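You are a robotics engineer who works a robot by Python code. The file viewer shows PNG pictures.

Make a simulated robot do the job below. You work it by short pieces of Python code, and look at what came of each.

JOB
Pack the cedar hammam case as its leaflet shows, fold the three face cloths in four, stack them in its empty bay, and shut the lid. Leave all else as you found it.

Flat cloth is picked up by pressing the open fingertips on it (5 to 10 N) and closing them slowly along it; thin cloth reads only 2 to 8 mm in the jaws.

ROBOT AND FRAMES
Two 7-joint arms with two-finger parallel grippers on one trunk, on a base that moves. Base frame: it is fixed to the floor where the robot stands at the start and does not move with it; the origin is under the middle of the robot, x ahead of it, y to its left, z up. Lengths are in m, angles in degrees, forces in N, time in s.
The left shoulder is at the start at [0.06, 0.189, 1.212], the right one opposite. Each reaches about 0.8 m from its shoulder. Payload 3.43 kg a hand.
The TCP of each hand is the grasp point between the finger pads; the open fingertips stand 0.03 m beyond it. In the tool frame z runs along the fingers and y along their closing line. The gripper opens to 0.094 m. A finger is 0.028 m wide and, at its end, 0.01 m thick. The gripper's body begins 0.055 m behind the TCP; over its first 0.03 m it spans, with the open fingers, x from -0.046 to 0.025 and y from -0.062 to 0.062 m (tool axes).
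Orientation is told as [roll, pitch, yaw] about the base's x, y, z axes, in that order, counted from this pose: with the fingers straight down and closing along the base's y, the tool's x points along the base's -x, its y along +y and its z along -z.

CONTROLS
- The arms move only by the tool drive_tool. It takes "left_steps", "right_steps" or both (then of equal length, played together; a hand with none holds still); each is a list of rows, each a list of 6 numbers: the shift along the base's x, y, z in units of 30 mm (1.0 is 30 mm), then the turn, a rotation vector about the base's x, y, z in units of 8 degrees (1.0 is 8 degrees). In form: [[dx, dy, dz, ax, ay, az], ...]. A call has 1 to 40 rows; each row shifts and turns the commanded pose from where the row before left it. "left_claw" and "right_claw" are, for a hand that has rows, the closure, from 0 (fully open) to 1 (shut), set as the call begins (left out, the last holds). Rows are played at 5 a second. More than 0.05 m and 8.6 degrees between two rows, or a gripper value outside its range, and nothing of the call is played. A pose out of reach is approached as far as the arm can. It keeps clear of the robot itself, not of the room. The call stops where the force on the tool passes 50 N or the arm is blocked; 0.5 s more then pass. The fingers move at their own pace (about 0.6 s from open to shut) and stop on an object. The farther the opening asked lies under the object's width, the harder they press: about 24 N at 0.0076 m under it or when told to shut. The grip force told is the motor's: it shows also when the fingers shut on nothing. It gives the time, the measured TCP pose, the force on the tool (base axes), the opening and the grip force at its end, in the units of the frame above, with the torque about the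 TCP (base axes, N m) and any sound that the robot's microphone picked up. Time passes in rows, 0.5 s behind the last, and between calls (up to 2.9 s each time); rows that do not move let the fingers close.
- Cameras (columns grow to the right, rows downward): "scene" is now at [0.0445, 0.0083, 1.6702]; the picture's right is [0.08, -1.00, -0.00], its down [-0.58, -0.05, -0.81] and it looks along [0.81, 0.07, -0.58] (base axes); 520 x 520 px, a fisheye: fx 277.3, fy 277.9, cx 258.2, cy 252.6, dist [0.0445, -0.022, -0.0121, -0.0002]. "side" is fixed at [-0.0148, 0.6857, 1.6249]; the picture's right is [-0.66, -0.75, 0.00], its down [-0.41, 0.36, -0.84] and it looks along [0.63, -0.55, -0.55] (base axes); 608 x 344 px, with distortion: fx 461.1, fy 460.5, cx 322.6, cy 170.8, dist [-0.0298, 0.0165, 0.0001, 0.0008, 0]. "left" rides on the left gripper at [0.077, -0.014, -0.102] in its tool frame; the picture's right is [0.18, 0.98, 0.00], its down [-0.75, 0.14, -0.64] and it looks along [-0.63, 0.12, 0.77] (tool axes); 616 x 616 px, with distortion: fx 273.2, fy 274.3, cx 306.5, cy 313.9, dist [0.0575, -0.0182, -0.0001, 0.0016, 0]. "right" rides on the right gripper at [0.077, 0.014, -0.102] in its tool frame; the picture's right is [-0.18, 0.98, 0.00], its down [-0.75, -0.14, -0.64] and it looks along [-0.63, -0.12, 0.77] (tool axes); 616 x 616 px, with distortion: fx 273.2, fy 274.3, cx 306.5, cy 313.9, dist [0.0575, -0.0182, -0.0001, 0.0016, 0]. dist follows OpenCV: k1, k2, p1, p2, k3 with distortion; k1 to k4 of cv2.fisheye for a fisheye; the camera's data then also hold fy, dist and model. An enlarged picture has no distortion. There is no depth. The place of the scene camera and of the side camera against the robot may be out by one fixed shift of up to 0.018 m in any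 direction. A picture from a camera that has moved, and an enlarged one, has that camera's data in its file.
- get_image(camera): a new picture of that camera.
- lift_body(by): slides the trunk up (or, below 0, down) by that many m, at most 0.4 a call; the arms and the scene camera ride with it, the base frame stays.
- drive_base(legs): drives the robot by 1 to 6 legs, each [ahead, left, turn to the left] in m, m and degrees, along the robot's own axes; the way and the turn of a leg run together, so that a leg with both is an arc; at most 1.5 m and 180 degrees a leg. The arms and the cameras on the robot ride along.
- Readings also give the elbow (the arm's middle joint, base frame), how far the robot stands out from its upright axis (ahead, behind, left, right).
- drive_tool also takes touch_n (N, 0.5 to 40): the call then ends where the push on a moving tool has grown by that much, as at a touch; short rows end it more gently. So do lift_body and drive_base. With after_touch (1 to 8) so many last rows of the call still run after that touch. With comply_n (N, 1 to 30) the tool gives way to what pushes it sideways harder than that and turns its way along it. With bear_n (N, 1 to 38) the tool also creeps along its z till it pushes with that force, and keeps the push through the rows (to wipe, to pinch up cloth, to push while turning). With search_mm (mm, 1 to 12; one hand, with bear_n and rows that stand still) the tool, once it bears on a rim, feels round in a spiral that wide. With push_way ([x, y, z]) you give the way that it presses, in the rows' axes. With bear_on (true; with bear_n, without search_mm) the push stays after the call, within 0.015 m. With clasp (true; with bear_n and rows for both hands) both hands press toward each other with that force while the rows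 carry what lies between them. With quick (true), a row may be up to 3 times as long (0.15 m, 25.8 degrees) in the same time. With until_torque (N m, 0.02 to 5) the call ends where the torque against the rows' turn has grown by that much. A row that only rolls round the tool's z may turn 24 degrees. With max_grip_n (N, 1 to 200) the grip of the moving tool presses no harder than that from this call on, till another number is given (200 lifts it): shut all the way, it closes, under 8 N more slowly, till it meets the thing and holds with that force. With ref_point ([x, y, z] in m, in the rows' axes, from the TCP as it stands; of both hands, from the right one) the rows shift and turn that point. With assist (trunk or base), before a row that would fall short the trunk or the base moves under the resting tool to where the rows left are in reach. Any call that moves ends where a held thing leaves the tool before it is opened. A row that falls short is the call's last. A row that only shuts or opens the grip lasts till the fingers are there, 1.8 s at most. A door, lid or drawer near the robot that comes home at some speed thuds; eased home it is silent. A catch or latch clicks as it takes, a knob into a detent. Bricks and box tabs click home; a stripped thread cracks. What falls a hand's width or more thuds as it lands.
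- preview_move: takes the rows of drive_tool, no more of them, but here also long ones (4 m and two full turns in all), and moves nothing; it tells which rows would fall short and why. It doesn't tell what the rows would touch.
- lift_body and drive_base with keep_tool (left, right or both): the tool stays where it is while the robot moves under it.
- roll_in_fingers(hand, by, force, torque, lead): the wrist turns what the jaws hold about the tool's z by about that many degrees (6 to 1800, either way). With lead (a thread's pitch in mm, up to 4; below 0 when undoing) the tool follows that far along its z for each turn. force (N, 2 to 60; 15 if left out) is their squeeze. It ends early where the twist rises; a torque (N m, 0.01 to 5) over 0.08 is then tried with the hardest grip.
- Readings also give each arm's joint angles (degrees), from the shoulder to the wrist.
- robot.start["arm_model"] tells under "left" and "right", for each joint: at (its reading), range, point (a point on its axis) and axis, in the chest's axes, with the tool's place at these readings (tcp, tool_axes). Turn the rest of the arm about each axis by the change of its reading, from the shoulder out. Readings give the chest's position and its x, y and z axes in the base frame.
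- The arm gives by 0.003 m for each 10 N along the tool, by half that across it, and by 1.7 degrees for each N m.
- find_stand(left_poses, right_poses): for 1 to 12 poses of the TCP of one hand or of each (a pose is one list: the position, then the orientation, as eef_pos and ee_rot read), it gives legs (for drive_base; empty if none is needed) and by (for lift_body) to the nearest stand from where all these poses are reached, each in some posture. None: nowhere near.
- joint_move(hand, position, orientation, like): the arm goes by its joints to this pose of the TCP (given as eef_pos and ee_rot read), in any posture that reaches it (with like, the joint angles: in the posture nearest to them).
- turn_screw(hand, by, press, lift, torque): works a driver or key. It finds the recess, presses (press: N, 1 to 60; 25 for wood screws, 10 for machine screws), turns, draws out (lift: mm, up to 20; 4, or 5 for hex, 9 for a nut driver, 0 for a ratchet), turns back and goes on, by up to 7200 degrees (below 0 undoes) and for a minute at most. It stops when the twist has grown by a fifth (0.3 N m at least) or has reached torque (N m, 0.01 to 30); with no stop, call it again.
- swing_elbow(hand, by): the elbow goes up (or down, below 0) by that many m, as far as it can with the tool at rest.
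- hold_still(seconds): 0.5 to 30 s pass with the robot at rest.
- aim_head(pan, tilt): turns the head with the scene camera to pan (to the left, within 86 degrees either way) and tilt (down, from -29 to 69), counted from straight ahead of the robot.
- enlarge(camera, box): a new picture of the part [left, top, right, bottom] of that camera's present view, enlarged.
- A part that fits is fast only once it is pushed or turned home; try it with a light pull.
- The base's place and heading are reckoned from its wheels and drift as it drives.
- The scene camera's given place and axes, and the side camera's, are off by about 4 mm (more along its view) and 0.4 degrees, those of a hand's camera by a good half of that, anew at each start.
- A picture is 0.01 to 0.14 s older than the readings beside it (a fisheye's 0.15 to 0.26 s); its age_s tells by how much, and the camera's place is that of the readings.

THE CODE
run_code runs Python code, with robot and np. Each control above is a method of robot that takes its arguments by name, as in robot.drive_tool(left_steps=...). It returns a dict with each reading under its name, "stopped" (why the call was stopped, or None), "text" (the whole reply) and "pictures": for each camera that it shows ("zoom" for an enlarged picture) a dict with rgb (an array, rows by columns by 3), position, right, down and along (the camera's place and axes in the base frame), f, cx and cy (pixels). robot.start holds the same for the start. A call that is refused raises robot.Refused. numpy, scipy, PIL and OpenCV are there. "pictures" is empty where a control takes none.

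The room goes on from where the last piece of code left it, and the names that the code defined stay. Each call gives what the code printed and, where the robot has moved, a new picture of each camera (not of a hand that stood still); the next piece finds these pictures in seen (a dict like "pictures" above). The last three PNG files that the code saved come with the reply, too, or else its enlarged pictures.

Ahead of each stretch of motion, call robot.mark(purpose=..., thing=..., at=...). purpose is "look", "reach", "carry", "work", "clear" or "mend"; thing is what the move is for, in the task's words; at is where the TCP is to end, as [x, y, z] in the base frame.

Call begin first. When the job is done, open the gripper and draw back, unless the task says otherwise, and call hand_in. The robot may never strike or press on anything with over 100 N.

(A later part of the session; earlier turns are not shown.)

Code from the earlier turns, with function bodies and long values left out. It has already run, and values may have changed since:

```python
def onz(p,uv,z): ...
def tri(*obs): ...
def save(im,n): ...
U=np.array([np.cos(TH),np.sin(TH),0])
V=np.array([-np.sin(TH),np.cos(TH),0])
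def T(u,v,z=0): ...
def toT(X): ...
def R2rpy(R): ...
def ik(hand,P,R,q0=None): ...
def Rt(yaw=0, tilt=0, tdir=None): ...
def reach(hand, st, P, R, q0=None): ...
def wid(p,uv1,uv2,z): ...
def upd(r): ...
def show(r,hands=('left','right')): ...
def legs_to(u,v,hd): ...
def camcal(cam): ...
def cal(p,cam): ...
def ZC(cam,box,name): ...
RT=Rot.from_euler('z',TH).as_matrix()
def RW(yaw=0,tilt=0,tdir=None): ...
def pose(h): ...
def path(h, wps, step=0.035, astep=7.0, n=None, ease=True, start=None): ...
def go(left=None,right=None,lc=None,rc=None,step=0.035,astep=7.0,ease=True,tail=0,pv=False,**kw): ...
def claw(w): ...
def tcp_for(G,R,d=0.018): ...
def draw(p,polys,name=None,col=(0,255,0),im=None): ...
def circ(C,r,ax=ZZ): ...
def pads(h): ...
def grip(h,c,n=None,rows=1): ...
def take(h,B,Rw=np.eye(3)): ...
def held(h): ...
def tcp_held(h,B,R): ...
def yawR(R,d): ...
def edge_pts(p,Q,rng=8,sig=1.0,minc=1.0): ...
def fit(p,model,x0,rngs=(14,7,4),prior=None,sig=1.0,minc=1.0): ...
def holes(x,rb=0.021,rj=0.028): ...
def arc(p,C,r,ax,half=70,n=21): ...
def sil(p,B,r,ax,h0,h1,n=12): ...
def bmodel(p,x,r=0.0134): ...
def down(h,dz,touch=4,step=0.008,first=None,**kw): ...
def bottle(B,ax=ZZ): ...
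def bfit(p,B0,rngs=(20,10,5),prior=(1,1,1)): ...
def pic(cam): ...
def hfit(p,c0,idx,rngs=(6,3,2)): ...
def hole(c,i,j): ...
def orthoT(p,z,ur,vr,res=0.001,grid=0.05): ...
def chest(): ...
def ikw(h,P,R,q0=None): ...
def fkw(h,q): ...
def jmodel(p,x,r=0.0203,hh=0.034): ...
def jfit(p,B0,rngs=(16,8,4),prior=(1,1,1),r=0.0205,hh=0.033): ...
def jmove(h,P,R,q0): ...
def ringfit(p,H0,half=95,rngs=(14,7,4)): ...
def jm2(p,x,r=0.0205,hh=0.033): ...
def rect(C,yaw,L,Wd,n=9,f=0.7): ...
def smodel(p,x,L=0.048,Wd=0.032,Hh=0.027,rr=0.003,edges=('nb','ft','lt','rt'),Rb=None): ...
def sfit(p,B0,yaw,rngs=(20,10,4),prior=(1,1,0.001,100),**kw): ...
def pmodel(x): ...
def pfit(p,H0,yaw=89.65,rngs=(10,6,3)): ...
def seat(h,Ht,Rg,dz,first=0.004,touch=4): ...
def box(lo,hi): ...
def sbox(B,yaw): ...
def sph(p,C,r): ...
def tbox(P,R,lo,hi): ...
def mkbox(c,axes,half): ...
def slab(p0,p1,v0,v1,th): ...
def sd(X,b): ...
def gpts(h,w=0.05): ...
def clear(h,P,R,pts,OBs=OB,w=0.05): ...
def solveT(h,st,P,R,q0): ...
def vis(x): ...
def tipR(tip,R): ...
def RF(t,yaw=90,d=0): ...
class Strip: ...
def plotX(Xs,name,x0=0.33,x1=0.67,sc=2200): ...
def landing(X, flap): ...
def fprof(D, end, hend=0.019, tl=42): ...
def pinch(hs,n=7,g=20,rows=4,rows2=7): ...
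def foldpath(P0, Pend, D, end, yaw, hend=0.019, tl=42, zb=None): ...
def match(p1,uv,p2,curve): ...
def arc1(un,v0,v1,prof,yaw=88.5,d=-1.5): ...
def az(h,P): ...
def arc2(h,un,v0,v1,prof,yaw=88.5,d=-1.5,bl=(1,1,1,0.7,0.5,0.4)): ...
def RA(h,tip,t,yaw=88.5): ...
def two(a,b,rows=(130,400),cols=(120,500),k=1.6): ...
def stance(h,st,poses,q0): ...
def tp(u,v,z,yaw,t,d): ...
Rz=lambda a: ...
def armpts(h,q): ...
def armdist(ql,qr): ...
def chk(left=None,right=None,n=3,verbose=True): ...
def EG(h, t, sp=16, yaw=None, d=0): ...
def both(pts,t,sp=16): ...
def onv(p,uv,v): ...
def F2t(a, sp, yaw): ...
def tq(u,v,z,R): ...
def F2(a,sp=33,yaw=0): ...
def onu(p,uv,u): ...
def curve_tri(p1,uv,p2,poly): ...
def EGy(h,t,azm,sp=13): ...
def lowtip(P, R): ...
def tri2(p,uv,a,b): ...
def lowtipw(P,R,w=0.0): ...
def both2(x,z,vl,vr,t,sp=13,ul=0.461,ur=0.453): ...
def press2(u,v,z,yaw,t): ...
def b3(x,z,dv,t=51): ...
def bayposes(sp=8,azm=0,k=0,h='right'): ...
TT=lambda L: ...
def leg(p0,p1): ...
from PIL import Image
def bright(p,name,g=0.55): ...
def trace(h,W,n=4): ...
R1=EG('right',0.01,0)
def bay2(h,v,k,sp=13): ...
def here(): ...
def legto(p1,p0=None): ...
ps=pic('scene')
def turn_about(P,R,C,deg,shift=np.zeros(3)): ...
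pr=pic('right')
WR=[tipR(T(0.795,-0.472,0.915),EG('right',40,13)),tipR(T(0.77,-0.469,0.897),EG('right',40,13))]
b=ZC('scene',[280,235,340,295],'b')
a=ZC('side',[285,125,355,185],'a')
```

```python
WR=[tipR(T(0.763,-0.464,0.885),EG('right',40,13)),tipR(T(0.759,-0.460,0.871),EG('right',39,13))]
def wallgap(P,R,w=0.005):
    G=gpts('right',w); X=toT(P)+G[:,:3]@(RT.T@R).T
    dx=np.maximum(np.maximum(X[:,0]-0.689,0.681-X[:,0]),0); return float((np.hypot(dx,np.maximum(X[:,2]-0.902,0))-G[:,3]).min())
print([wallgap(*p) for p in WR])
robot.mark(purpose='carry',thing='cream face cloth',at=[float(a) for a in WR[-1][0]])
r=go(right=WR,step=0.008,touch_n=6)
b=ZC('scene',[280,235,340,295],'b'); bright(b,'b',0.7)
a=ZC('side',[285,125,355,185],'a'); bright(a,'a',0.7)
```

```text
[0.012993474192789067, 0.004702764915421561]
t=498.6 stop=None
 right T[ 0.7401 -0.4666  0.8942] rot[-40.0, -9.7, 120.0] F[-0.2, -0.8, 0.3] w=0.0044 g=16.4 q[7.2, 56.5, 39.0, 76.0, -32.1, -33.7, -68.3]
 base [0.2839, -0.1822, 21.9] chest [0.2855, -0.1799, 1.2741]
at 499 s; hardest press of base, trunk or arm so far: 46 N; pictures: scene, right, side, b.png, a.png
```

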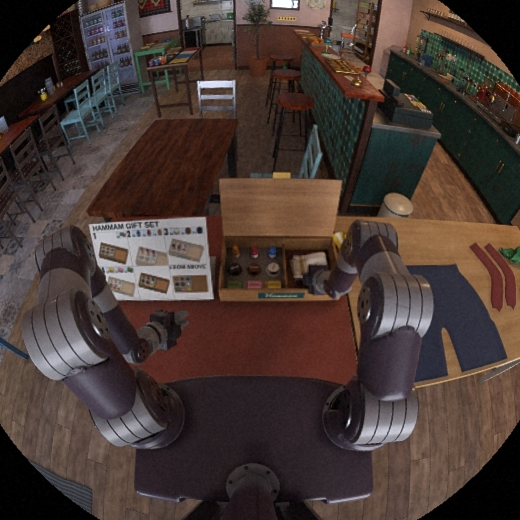

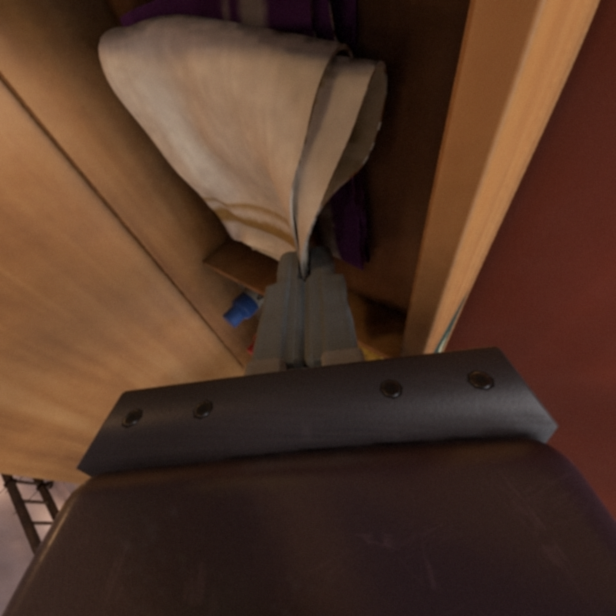

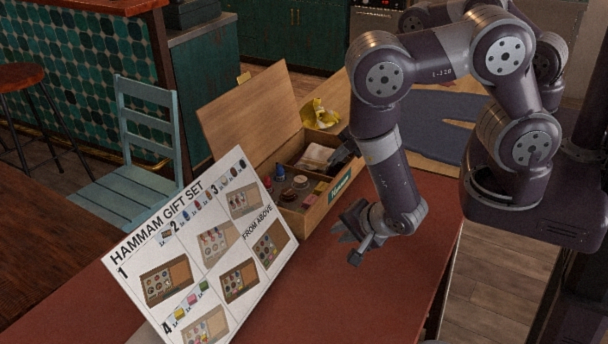

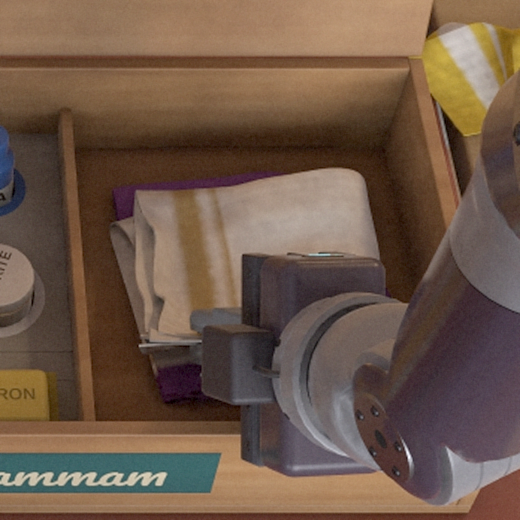

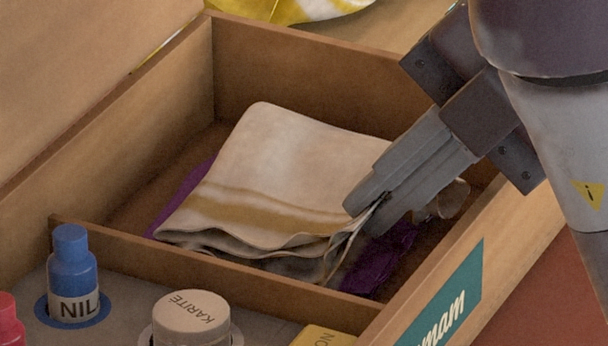

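```python
WR=[tipR(T(0.748,-0.461,0.884),EG('right',39,13)),tipR(T(0.729,-0.464,0.905),EG('right',40,13)),tipR(T(0.705,-0.466,0.945),EG('right',42,13)),tipR(T(0.67,-0.46,0.98),EG('right',44,13))]
print([wallgap(*p,0.016) for p in WR])
robot.mark(purpose='clear',thing='cream face cloth',at=[float(a) for a in WR[-1][0]])
grip('right',claw(0.016))
r=go(right=WR,step=0.016)
b=ZC('scene',[280,235,340,295],'b'); bright(b,'b',0.7)
a=ZC('side',[285,125,355,185],'a'); bright(a,'a',0.7)
c=ZC('right',[190,10,420,240],'c'); bright(c,'c',0.7)
```

```text
[0.010753563712834648, 0.008993057752129528, 0.037793301723866315, 0.08125083468417074]
t=498.9 stop=None
 right T[ 0.7401 -0.4665  0.8943] rot[-40.0, -9.7, 120.5] F[-0.4, -0.7, 0.0] w=0.0156 g=0.1 q[7.3, 56.6, 38.8, 76.0, -32.9, -33.6, -68.1]
 base [0.2839, -0.1823, 21.9] chest [0.2854, -0.1798, 1.2741]
  ! left_mean force: [-0.21, -0.03, 1.04]
  ! right_mean force: [-0.43, -0.69, -0.02]
t=501.3 stop=None
 right T[ 0.65   -0.4668  1.0012] rot[-44.2, -9.3, 120.8] F[-0.2, -0.7, -0.3] w=0.0156 g=0.1 q[10.2, 26.7, 50.3, 104.3, -28.0, -46.2, -77.6]
 base [0.2839, -0.1823, 21.9] chest [0.2848, -0.18, 1.2742]
at 501 s; hardest press of base, trunk or arm so far: 46 N; pictures: scene, right, side, b.png, a.png, c.png
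```

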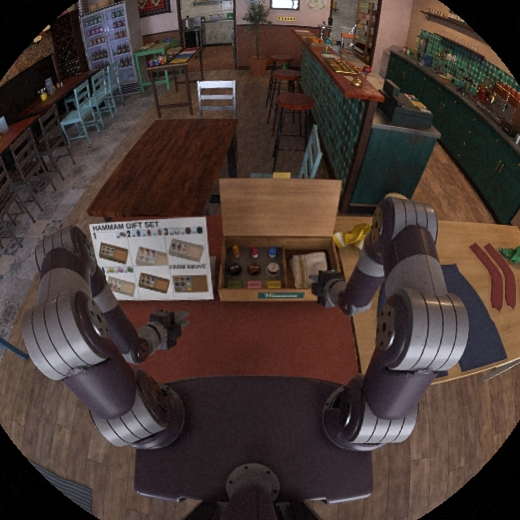

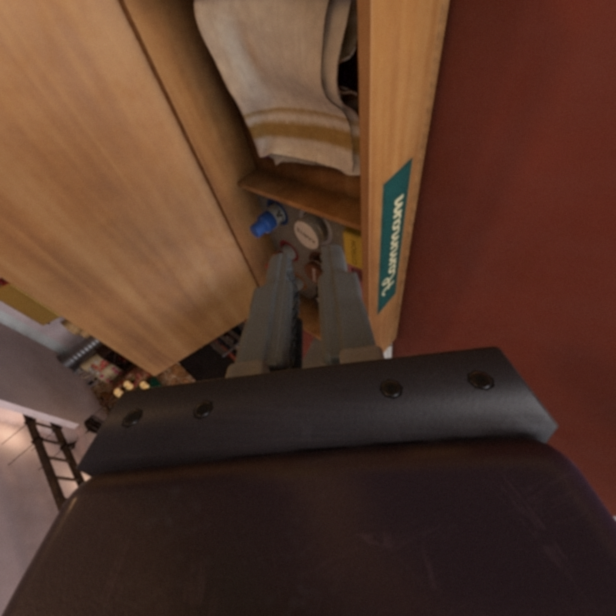

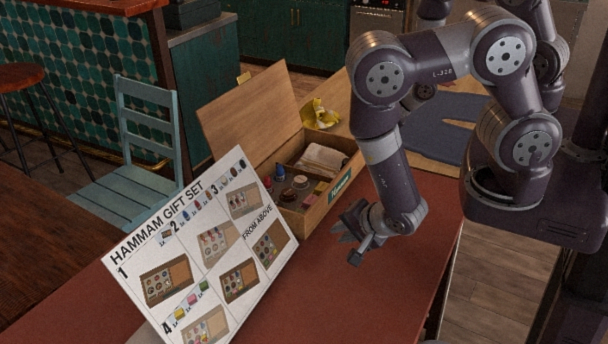

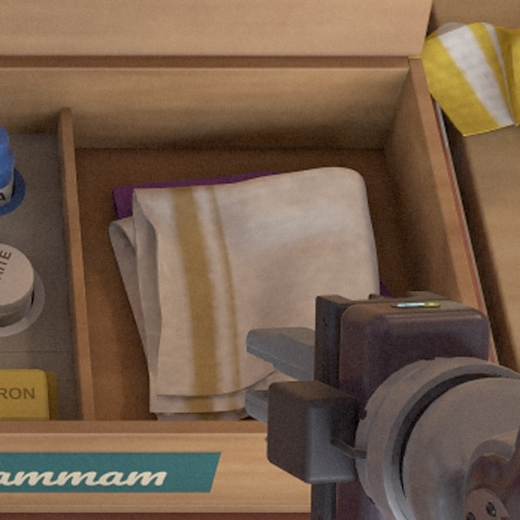

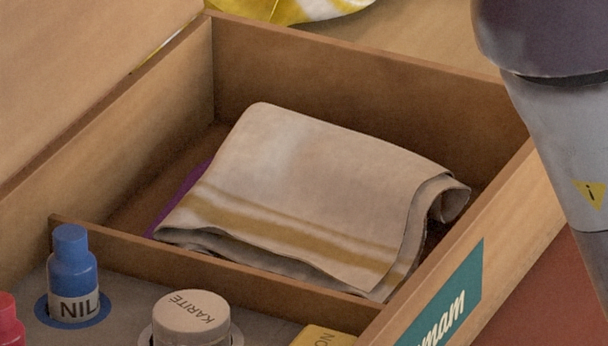

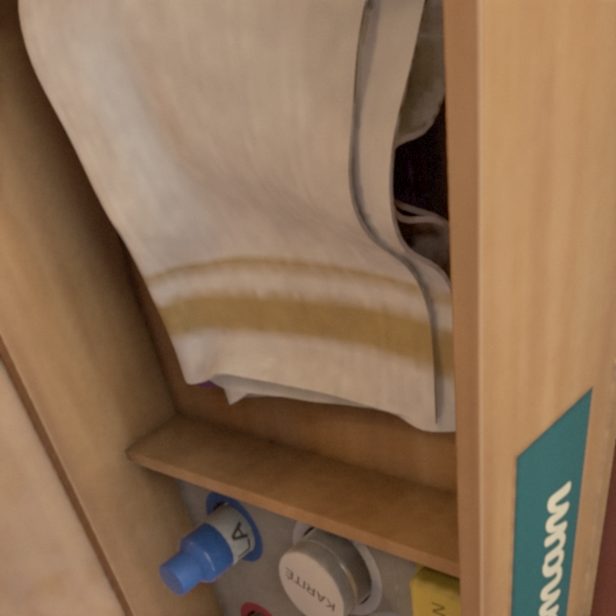

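```python
a=ZC('side',[315,145,350,180],'a'); bright(a,'a',0.55)
c=ZC('right',[290,0,390,180],'c'); bright(c,'c',0.5)
pr=pic('right')
im=orthoT(pr,0.85,(0.68,0.93),(-0.60,-0.38),0.0004,0.02); 
x=(np.array(im,float)/255)**0.6*255; Image.fromarray(x.astype(np.uint8)).save('o.png')
```

```text
at 501 s; hardest press of base, trunk or arm so far: 46 N; pictures: a.png, c.png, o.png
```

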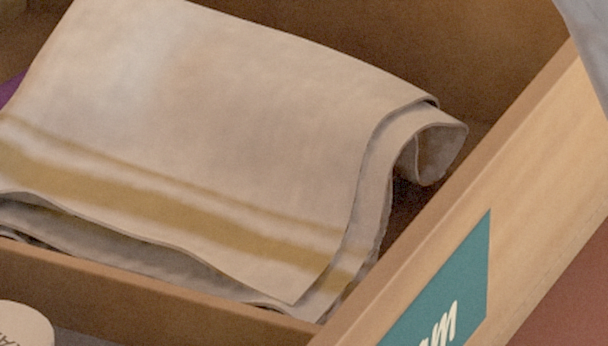

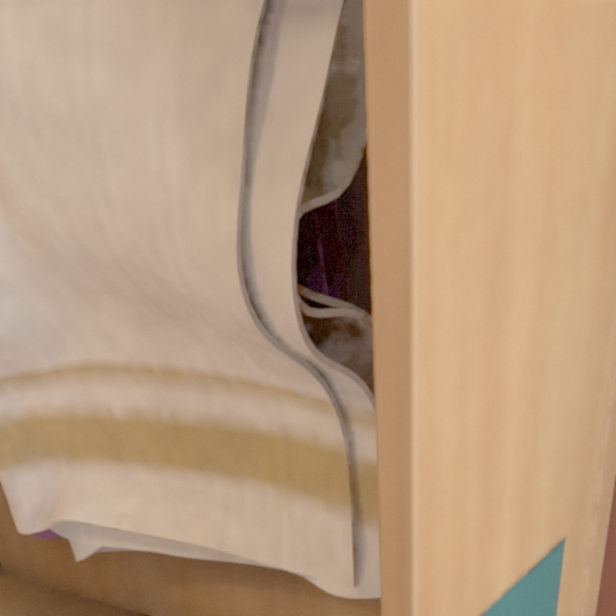

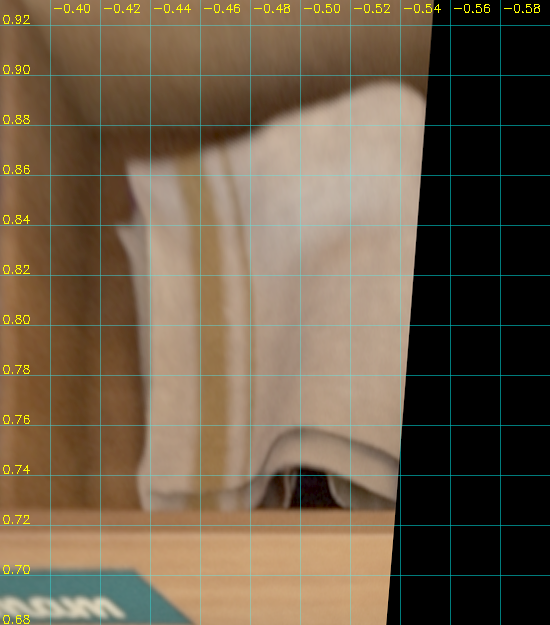

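```python
print([np.round(toT(x),3) for x in onz(c,[[355,585],[345,500],[378,598]],0.84)])
WR=[tipR(T(0.69,-0.455,0.965),EG('right',36,0)),tipR(T(0.728,-0.452,0.935),EG('right',10,0)),tipR(T(0.738,-0.452,0.865),R1)]
trace('right',WR,8); go(right=WR,pv=True,step=0.025)
```

```text
[array([ 0.74 , -0.432,  0.84 ]), array([ 0.742, -0.453,  0.84 ]), array([ 0.733, -0.43 ,  0.84 ])]
[-2, 29, 46, 99, 2, -31, -90] 0.0
[-2, 48, 25, 80, -1, 17, -88] 0.0
[-2, 69, 17, 61, 0, 33, -89] 0.0
10 every row is in reach
at 501 s; hardest press of base, trunk or arm so far: 46 N; pictures: scene, side
```

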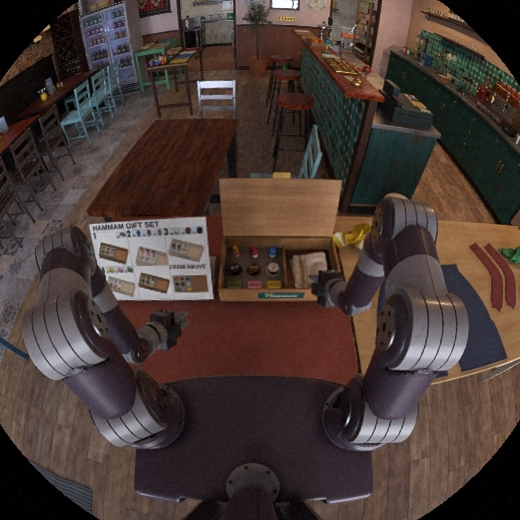

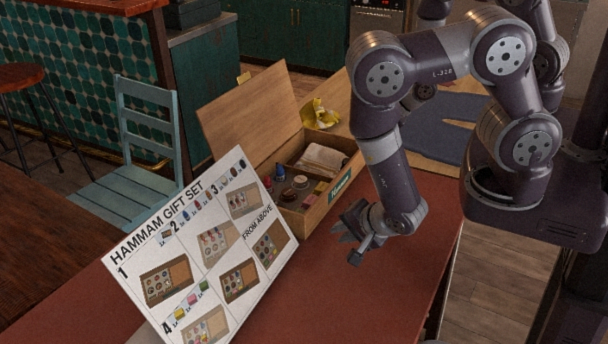

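```python
WR=[tipR(T(0.69,-0.455,0.965),EG('right',36,0)),tipR(T(0.732,-0.452,0.935),EG('right',10,0)),tipR(T(0.743,-0.452,0.875),R1)]
robot.mark(purpose='mend',thing='arched edge of the cream face cloth',at=[float(a) for a in tipR(T(0.743,-0.452,0.835),R1)[0]])
r=go(right=WR,step=0.025,rc=1.0)
pr=pic('right')
im=orthoT(pr,0.84,(0.68,0.93),(-0.60,-0.38),0.0004,0.02); 
x=(np.array(im,float)/255)**0.6*255; Image.fromarray(x.astype(np.uint8)).save('o.png')
a=ZC('side',[295,135,355,185],'a'); bright(a,'a',0.6)
```

```text
t=503.7 stop=None
 right T[ 0.743  -0.4514  0.9046] rot[-0.3, -0.2, 112.4] F[-0.4, -0.4, 0.3] w=0.0000 g=16.6 q[-1.6, 66.8, 18.4, 60.8, 0.4, 33.5, -89.2]
 base [0.2839, -0.1823, 21.9] chest [0.2854, -0.1795, 1.2741]
at 504 s; hardest press of base, trunk or arm so far: 46 N; pictures: scene, right, side, o.png, a.png
```

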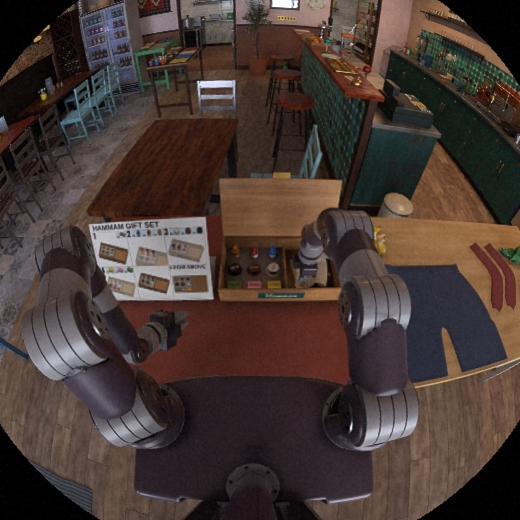

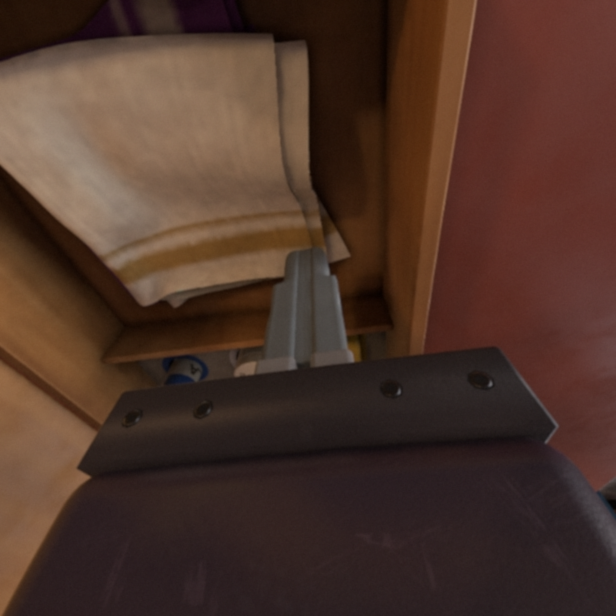

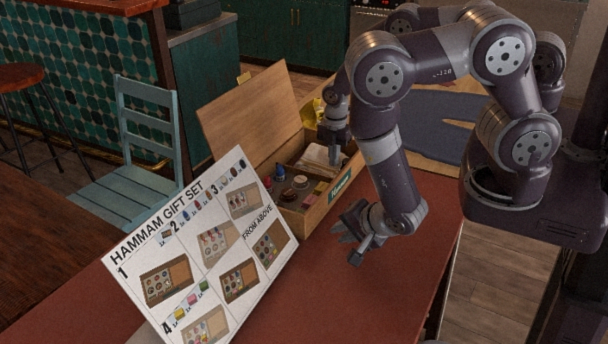

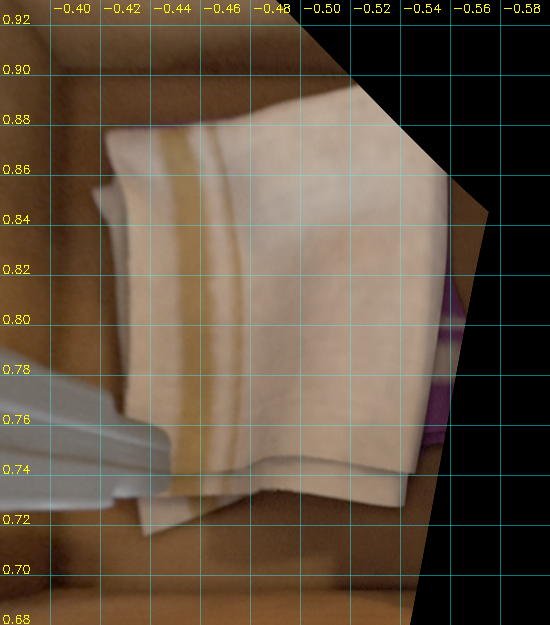

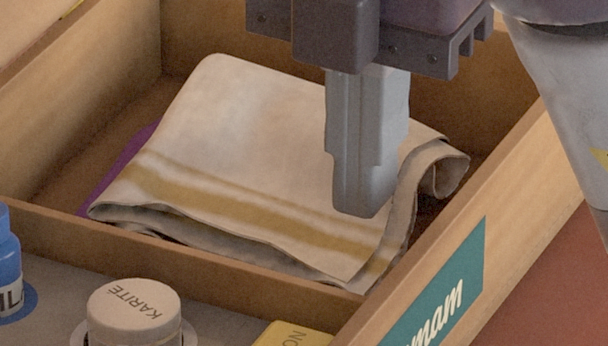

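```python
r=go(right=[tipR(T(0.7415,-0.450,0.839),R1)],step=0.015)
r=upd(robot.drive_tool(right_steps=[[0]*6]*4,bear_n=4,push_way=[0,0,-1])); show(r,['right'])
P,R=pose('right')
r=go(right=[(P+0.023*V+0.002*U,R)],step=0.006,bear_n=4,push_way=[0,0,-1],tail=1)
a=ZC('side',[295,135,355,185],'a'); bright(a,'a',0.6)
b=ZC('scene',[280,235,340,295],'b'); bright(b,'b',0.7)
```

```text
t=504.7 stop=None
 right T[ 0.7417 -0.4501  0.8693] rot[0.0, -0.1, 111.8] F[-0.4, -0.8, 1.0] w=0.0000 g=15.9 q[-1.8, 73.2, 17.6, 56.1, 0.3, 32.9, -88.3]
 base [0.2839, -0.1823, 21.9] chest [0.2855, -0.1795, 1.2741]
t=505.7 stop=None
 right T[ 0.7415 -0.4503  0.8678] rot[-0.1, -0.1, 111.9] F[-0.7, -1.1, 2.7] w=0.0000 g=16.2 q[-1.8, 73.4, 17.6, 56.0, 0.2, 32.8, -88.3]
 base [0.2839, -0.1823, 21.9] chest [0.2851, -0.1797, 1.2741]
  ! left_mean force: [-0.18, -0.04, 0.87]
  ! right_mean force: [-0.43, -0.88, 1.95]
t=507.1 stop=None
 right T[ 0.7436 -0.4272  0.8668] rot[-0.1, 0.0, 111.9] F[-0.1, -1.2, 2.2] w=0.0000 g=15.9 q[-4.5, 74.4, 17.0, 54.9, 0.0, 33.5, -85.4]
 base [0.2839, -0.1822, 21.9] chest [0.2852, -0.1795, 1.2741]
at 507 s; hardest press of base, trunk or arm so far: 46 N; pictures: scene, right, side, a.png, b.png
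```

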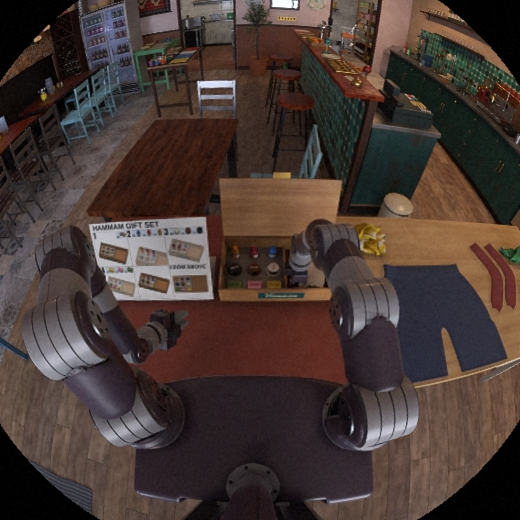

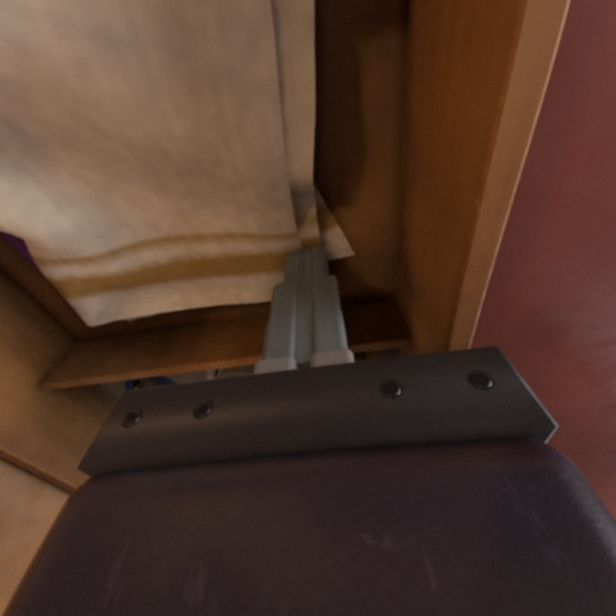

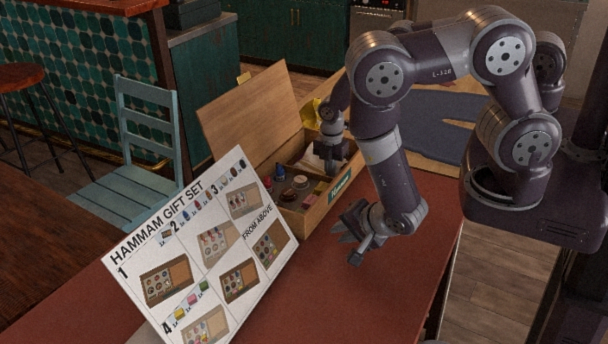

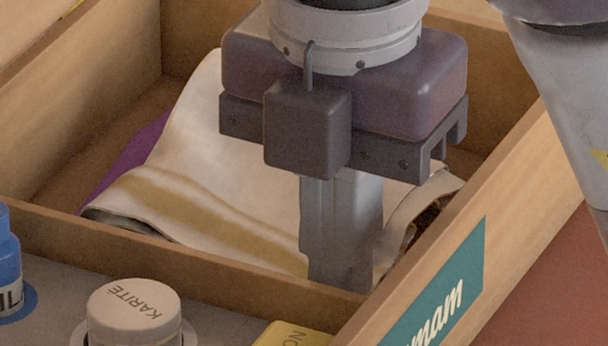

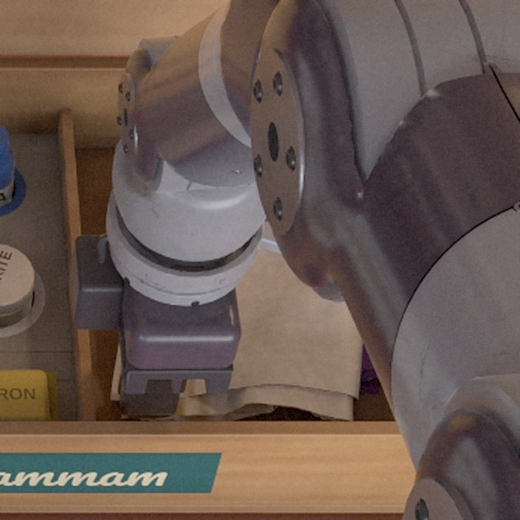

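```python
WR=[tipR(T(0.743,-0.43,0.875),R1),tipR(T(0.732,-0.45,0.935),EG('right',10,0)),tipR(T(0.69,-0.452,0.965),EG('right',36,0)),tipR(T(0.655,-0.44,0.975),EG('right',44,10))]
trace('right',WR,8); go(right=WR,pv=True,step=0.025)
robot.mark(purpose='clear',thing='cream face cloth',at=[float(a) for a in WR[-1][0]])
r=go(right=WR,step=0.025,rc=claw(0.05))
a=ZC('side',[295,135,355,185],'a'); bright(a,'a',0.6)
b=ZC('scene',[280,235,340,295],'b'); bright(b,'b',0.7)
c=ZC('right',[190,0,420,230],'c'); bright(c,'c',0.7)
```

```text
[-4, 68, 18, 60, 0, 35, -86] 0.0
[-2, 48, 26, 78, -1, 18, -87] 0.0
[-2, 36, 34, 108, 2, -34, -90] 0.0
[4, 34, 41, 115, -16, -54, -83] 0.0
11 every row is in reach
t=510.6 stop=None
 right T[ 0.634  -0.4447  0.9951] rot[-44.4, -6.9, 119.5] F[-0.1, -1.3, -0.3] w=0.0496 g=0.0 q[3.7, 29.6, 46.4, 111.5, -16.3, -52.1, -83.2]
 base [0.2839, -0.1823, 21.9] chest [0.2846, -0.1801, 1.2708]
at 511 s; hardest press of base, trunk or arm so far: 46 N; pictures: scene, right, side, a.png, b.png, c.png
```

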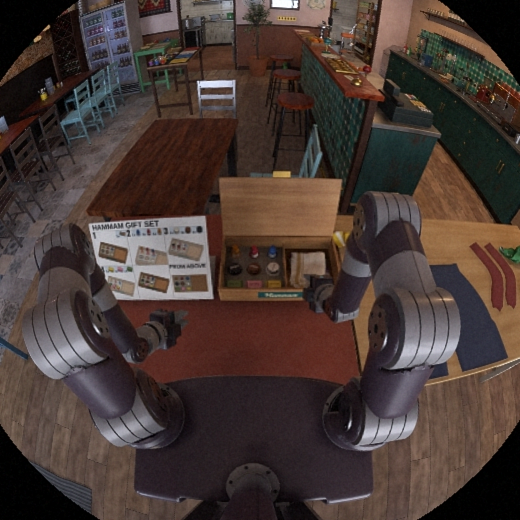

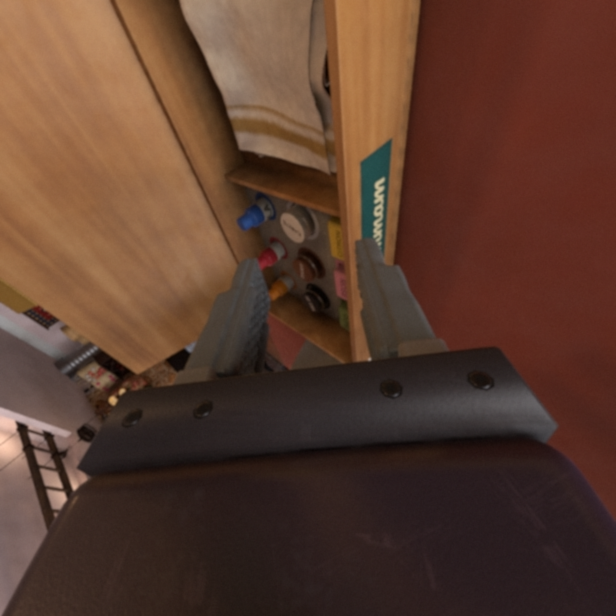

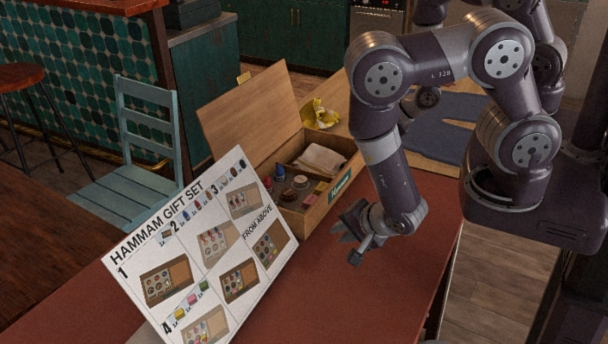

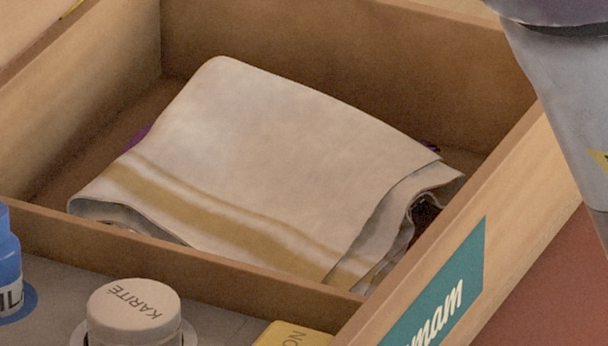

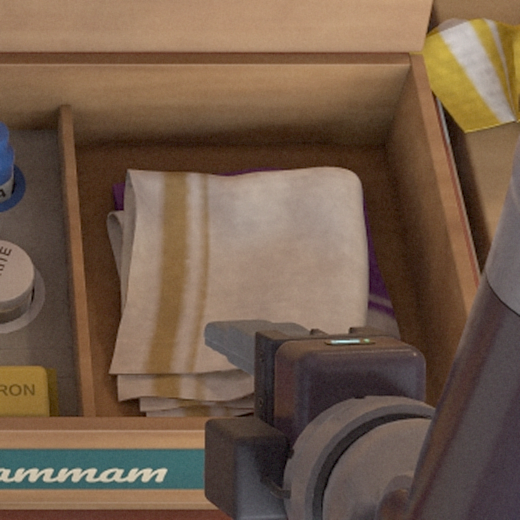

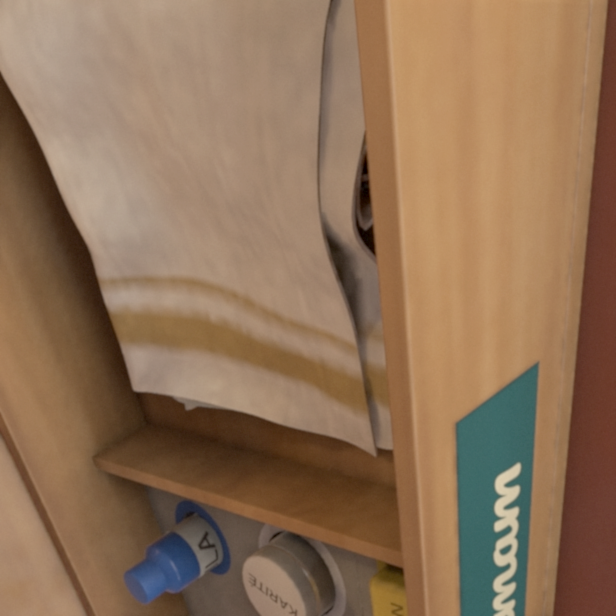

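```python
print([np.round(toT(x),2) for x in onz(ps,[[135,450],[62,435],[140,515]],0.0)])
robot.mark(purpose='reach',thing='teal face cloth',at=[float(a) for a in lowtipw(T(0.45,0.24,0.83),EG('right',44,13),0.05)[0]])
r=upd(robot.drive_base(legs=[legto((-0.135,0.235))])); show(r); print(here())
```

```text
[array([-0.23,  0.8 ,  0.  ]), array([-0.27,  1.35,  0.  ]), array([-0.66,  0.75,  0.  ])]
t=514.2 stop=None
 left T[0.2017 0.4551 0.9803] rot[46.0, -11.2, -79.8] F[-0.4, -0.1, 0.6] w=0.0170 g=0.1 q[30.7, 26.9, 60.2, 113.4, -42.7, -60.9, -93.5]
 right T[0.3016 0.0719 0.9943] rot[-44.3, -7.0, 120.3] F[-0.3, -0.8, -0.1] w=0.0496 g=0.1 q[3.7, 29.7, 46.3, 111.4, -16.3, -51.9, -83.1]
 base [-0.2208, 0.1672, 22.7] chest [-0.2184, 0.1654, 1.2708]
[-0.1413  0.2382]
at 514 s; hardest press of base, trunk or arm so far: 46 N; pictures: scene, right, left, side
```

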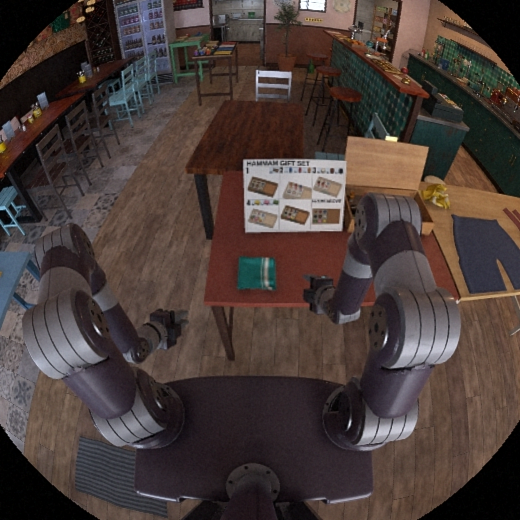

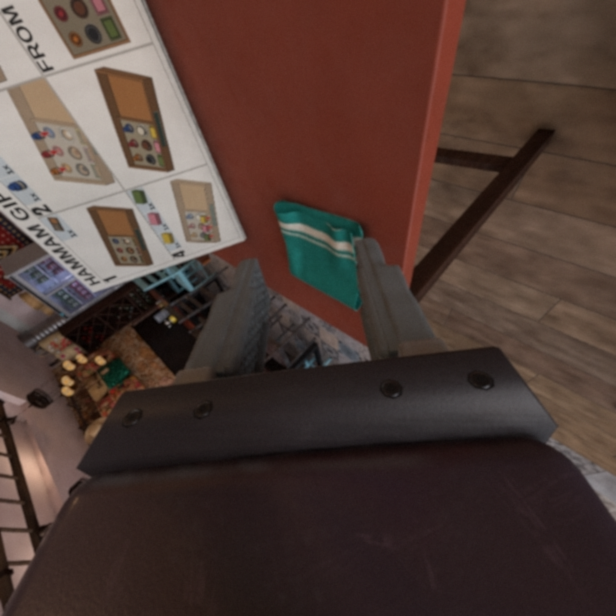

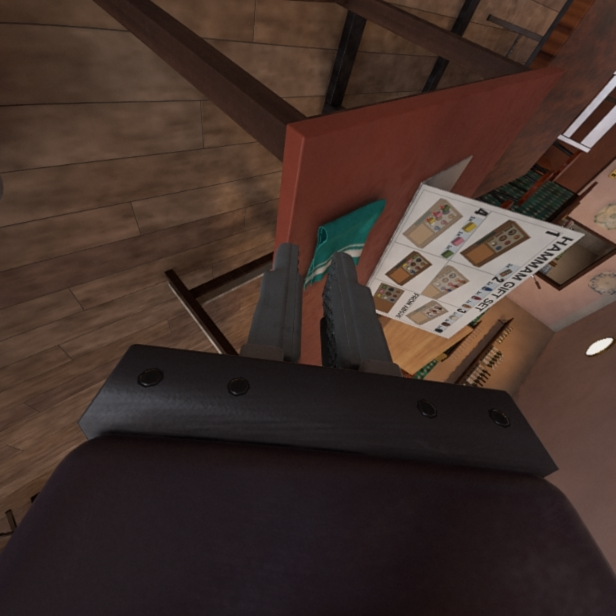

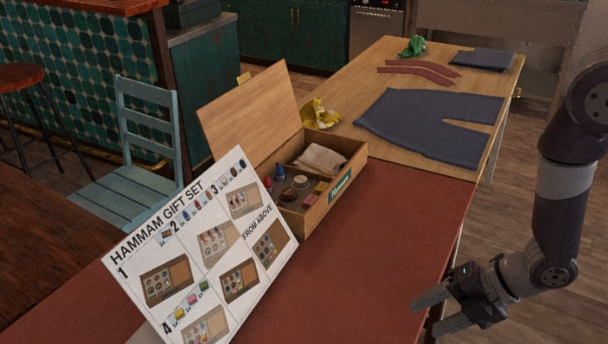

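```python
pr=pic('right')
b=ZC('scene',[225,248,290,313],'b'); bright(b,'b',0.7)
im=orthoT(b,0.828,(0.32,0.58),(0.12,0.38),0.0005,0.02); x=(np.array(im,float)/255)**0.7*255; Image.fromarray(x.astype(np.uint8)).save('o.png')
c=ZC('right',[260,185,390,315],'c'); bright(c,'c',0.7)
print([np.round(toT(x),3) for x in onz(pr,[[446,5],[425,140],[405,265]],0.820)])
```

```text
[array([0.336, 0.004, 0.82 ]), array([0.335, 0.072, 0.82 ]), array([0.335, 0.196, 0.82 ])]
at 514 s; hardest press of base, trunk or arm so far: 46 N; pictures: b.png, o.png, c.png
```

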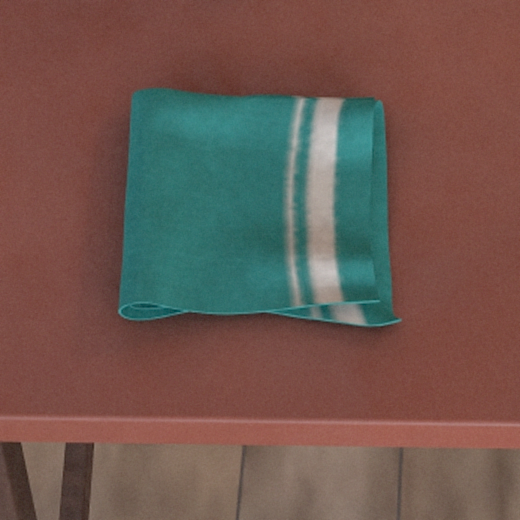

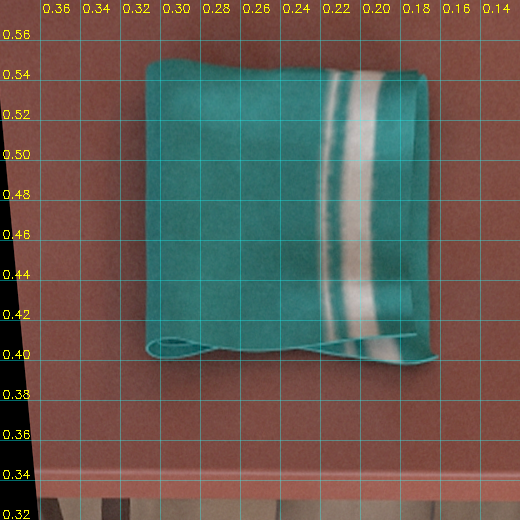

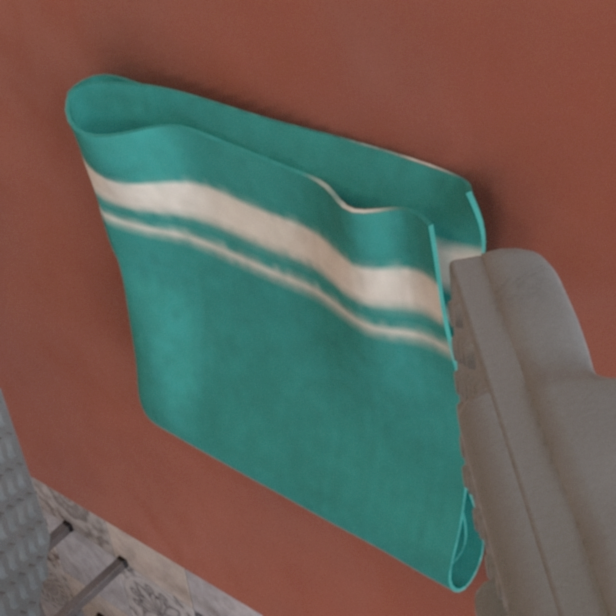

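```python
Rd=EG('right',45,13); w=0.05
WR=[lowtipw(T(0.405,0.21,0.895),Rd,w),lowtipw(T(0.428,0.246,0.836),Rd,w)]
cur=pose('left'); chk([cur]*len(WR),WR); go(right=WR,pv=True)
robot.mark(purpose='reach',thing='teal face cloth',at=[float(a) for a in WR[-1][0]])
r=go(right=WR,step=0.028)
r=upd(robot.drive_tool(right_steps=[[0]*6]*6,bear_n=5,push_way=[0,0,-1])); show(r,['right'])
pr=pic('right'); im=orthoT(pr,0.828,(0.32,0.58),(0.12,0.38),0.0005,0.02); save(im,'o')
```

```text
d 0.335 [30, 27, 60, 113, -42, -61, -93] 0.0 [-17, 52, 35, 84, -1, -37, -77] 0.0
d 0.307 [30, 27, 60, 113, -42, -61, -93] 0.0 [-21, 68, 30, 69, 5, -33, -79] 0.0
min arm distance 0.307
9 every row is in reach
t=517.2 stop=None
 right T[0.431  0.2407 0.8807] rot[-45.8, -9.1, 121.6] F[-0.2, -0.5, -0.3] w=0.0496 g=0.1 q[-20.9, 66.8, 31.2, 68.4, 4.4, -33.0, -78.8]
 base [-0.2209, 0.1673, 22.7] chest [-0.2197, 0.1671, 1.2707]
t=518.8 stop=None
 right T[0.4306 0.2405 0.8709] rot[-45.9, -9.1, 121.6] F[-1.2, -1.3, 4.1] w=0.0493 g=0.1 q[-20.9, 68.9, 30.8, 66.7, 4.4, -33.1, -78.8]
 base [-0.2209, 0.1673, 22.7] chest [-0.2202, 0.1669, 1.2708]
  ! left_mean force: [-0.63, -0.29, 0.71]
  ! right_mean force: [-0.47, -0.88, 0.74]
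at 519 s; hardest press of base, trunk or arm so far: 46 N; pictures: scene, right, side, o.png
```

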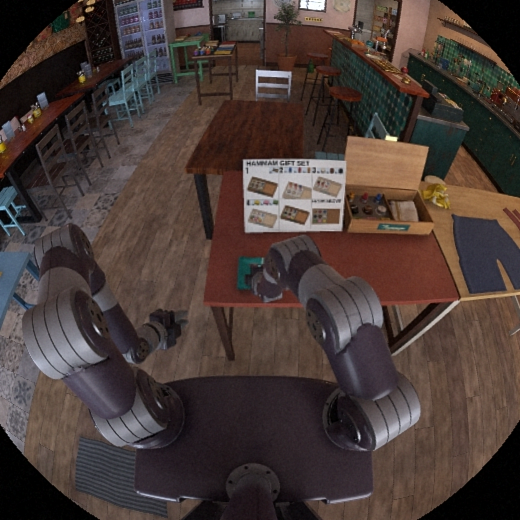

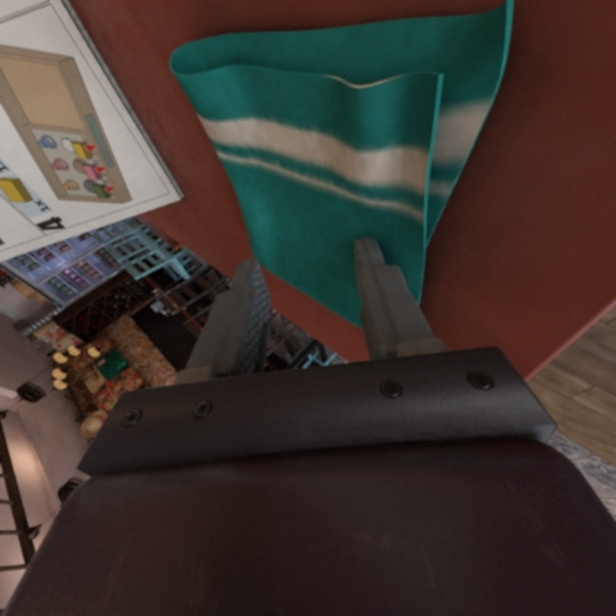

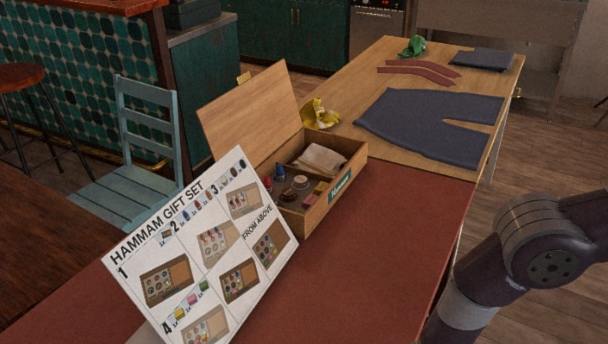

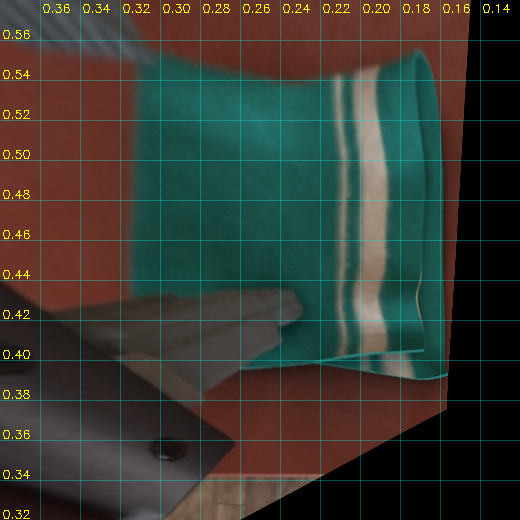

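```python
P,R=pose('right')
robot.mark(purpose='work',thing='teal face cloth',at=[float(a) for a in P-0.078*U])
r=go(right=[(P-0.078*U,R)],step=0.013,bear_n=5,push_way=[0,0,-1])
pr=pic('right'); im=orthoT(pr,0.828,(0.26,0.52),(0.12,0.38),0.0005,0.02); save(im,'o')
d=ZC('left',[240,190,380,330],'d')
b=ZC('scene',[220,262,290,332],'b'); bright(b,'b',0.7)
```

```text
t=520.6 stop=None
 right T[0.3537 0.2411 0.8705] rot[-46.2, -9.1, 121.7] F[1.3, -0.2, 4.5] w=0.0490 g=0.1 q[-26.0, 61.4, 40.1, 78.0, 8.5, -46.5, -77.6]
 base [-0.2209, 0.1673, 22.7] chest [-0.2201, 0.167, 1.2707]
at 521 s; hardest press of base, trunk or arm so far: 46 N; pictures: scene, right, side, o.png, d.png, b.png
```

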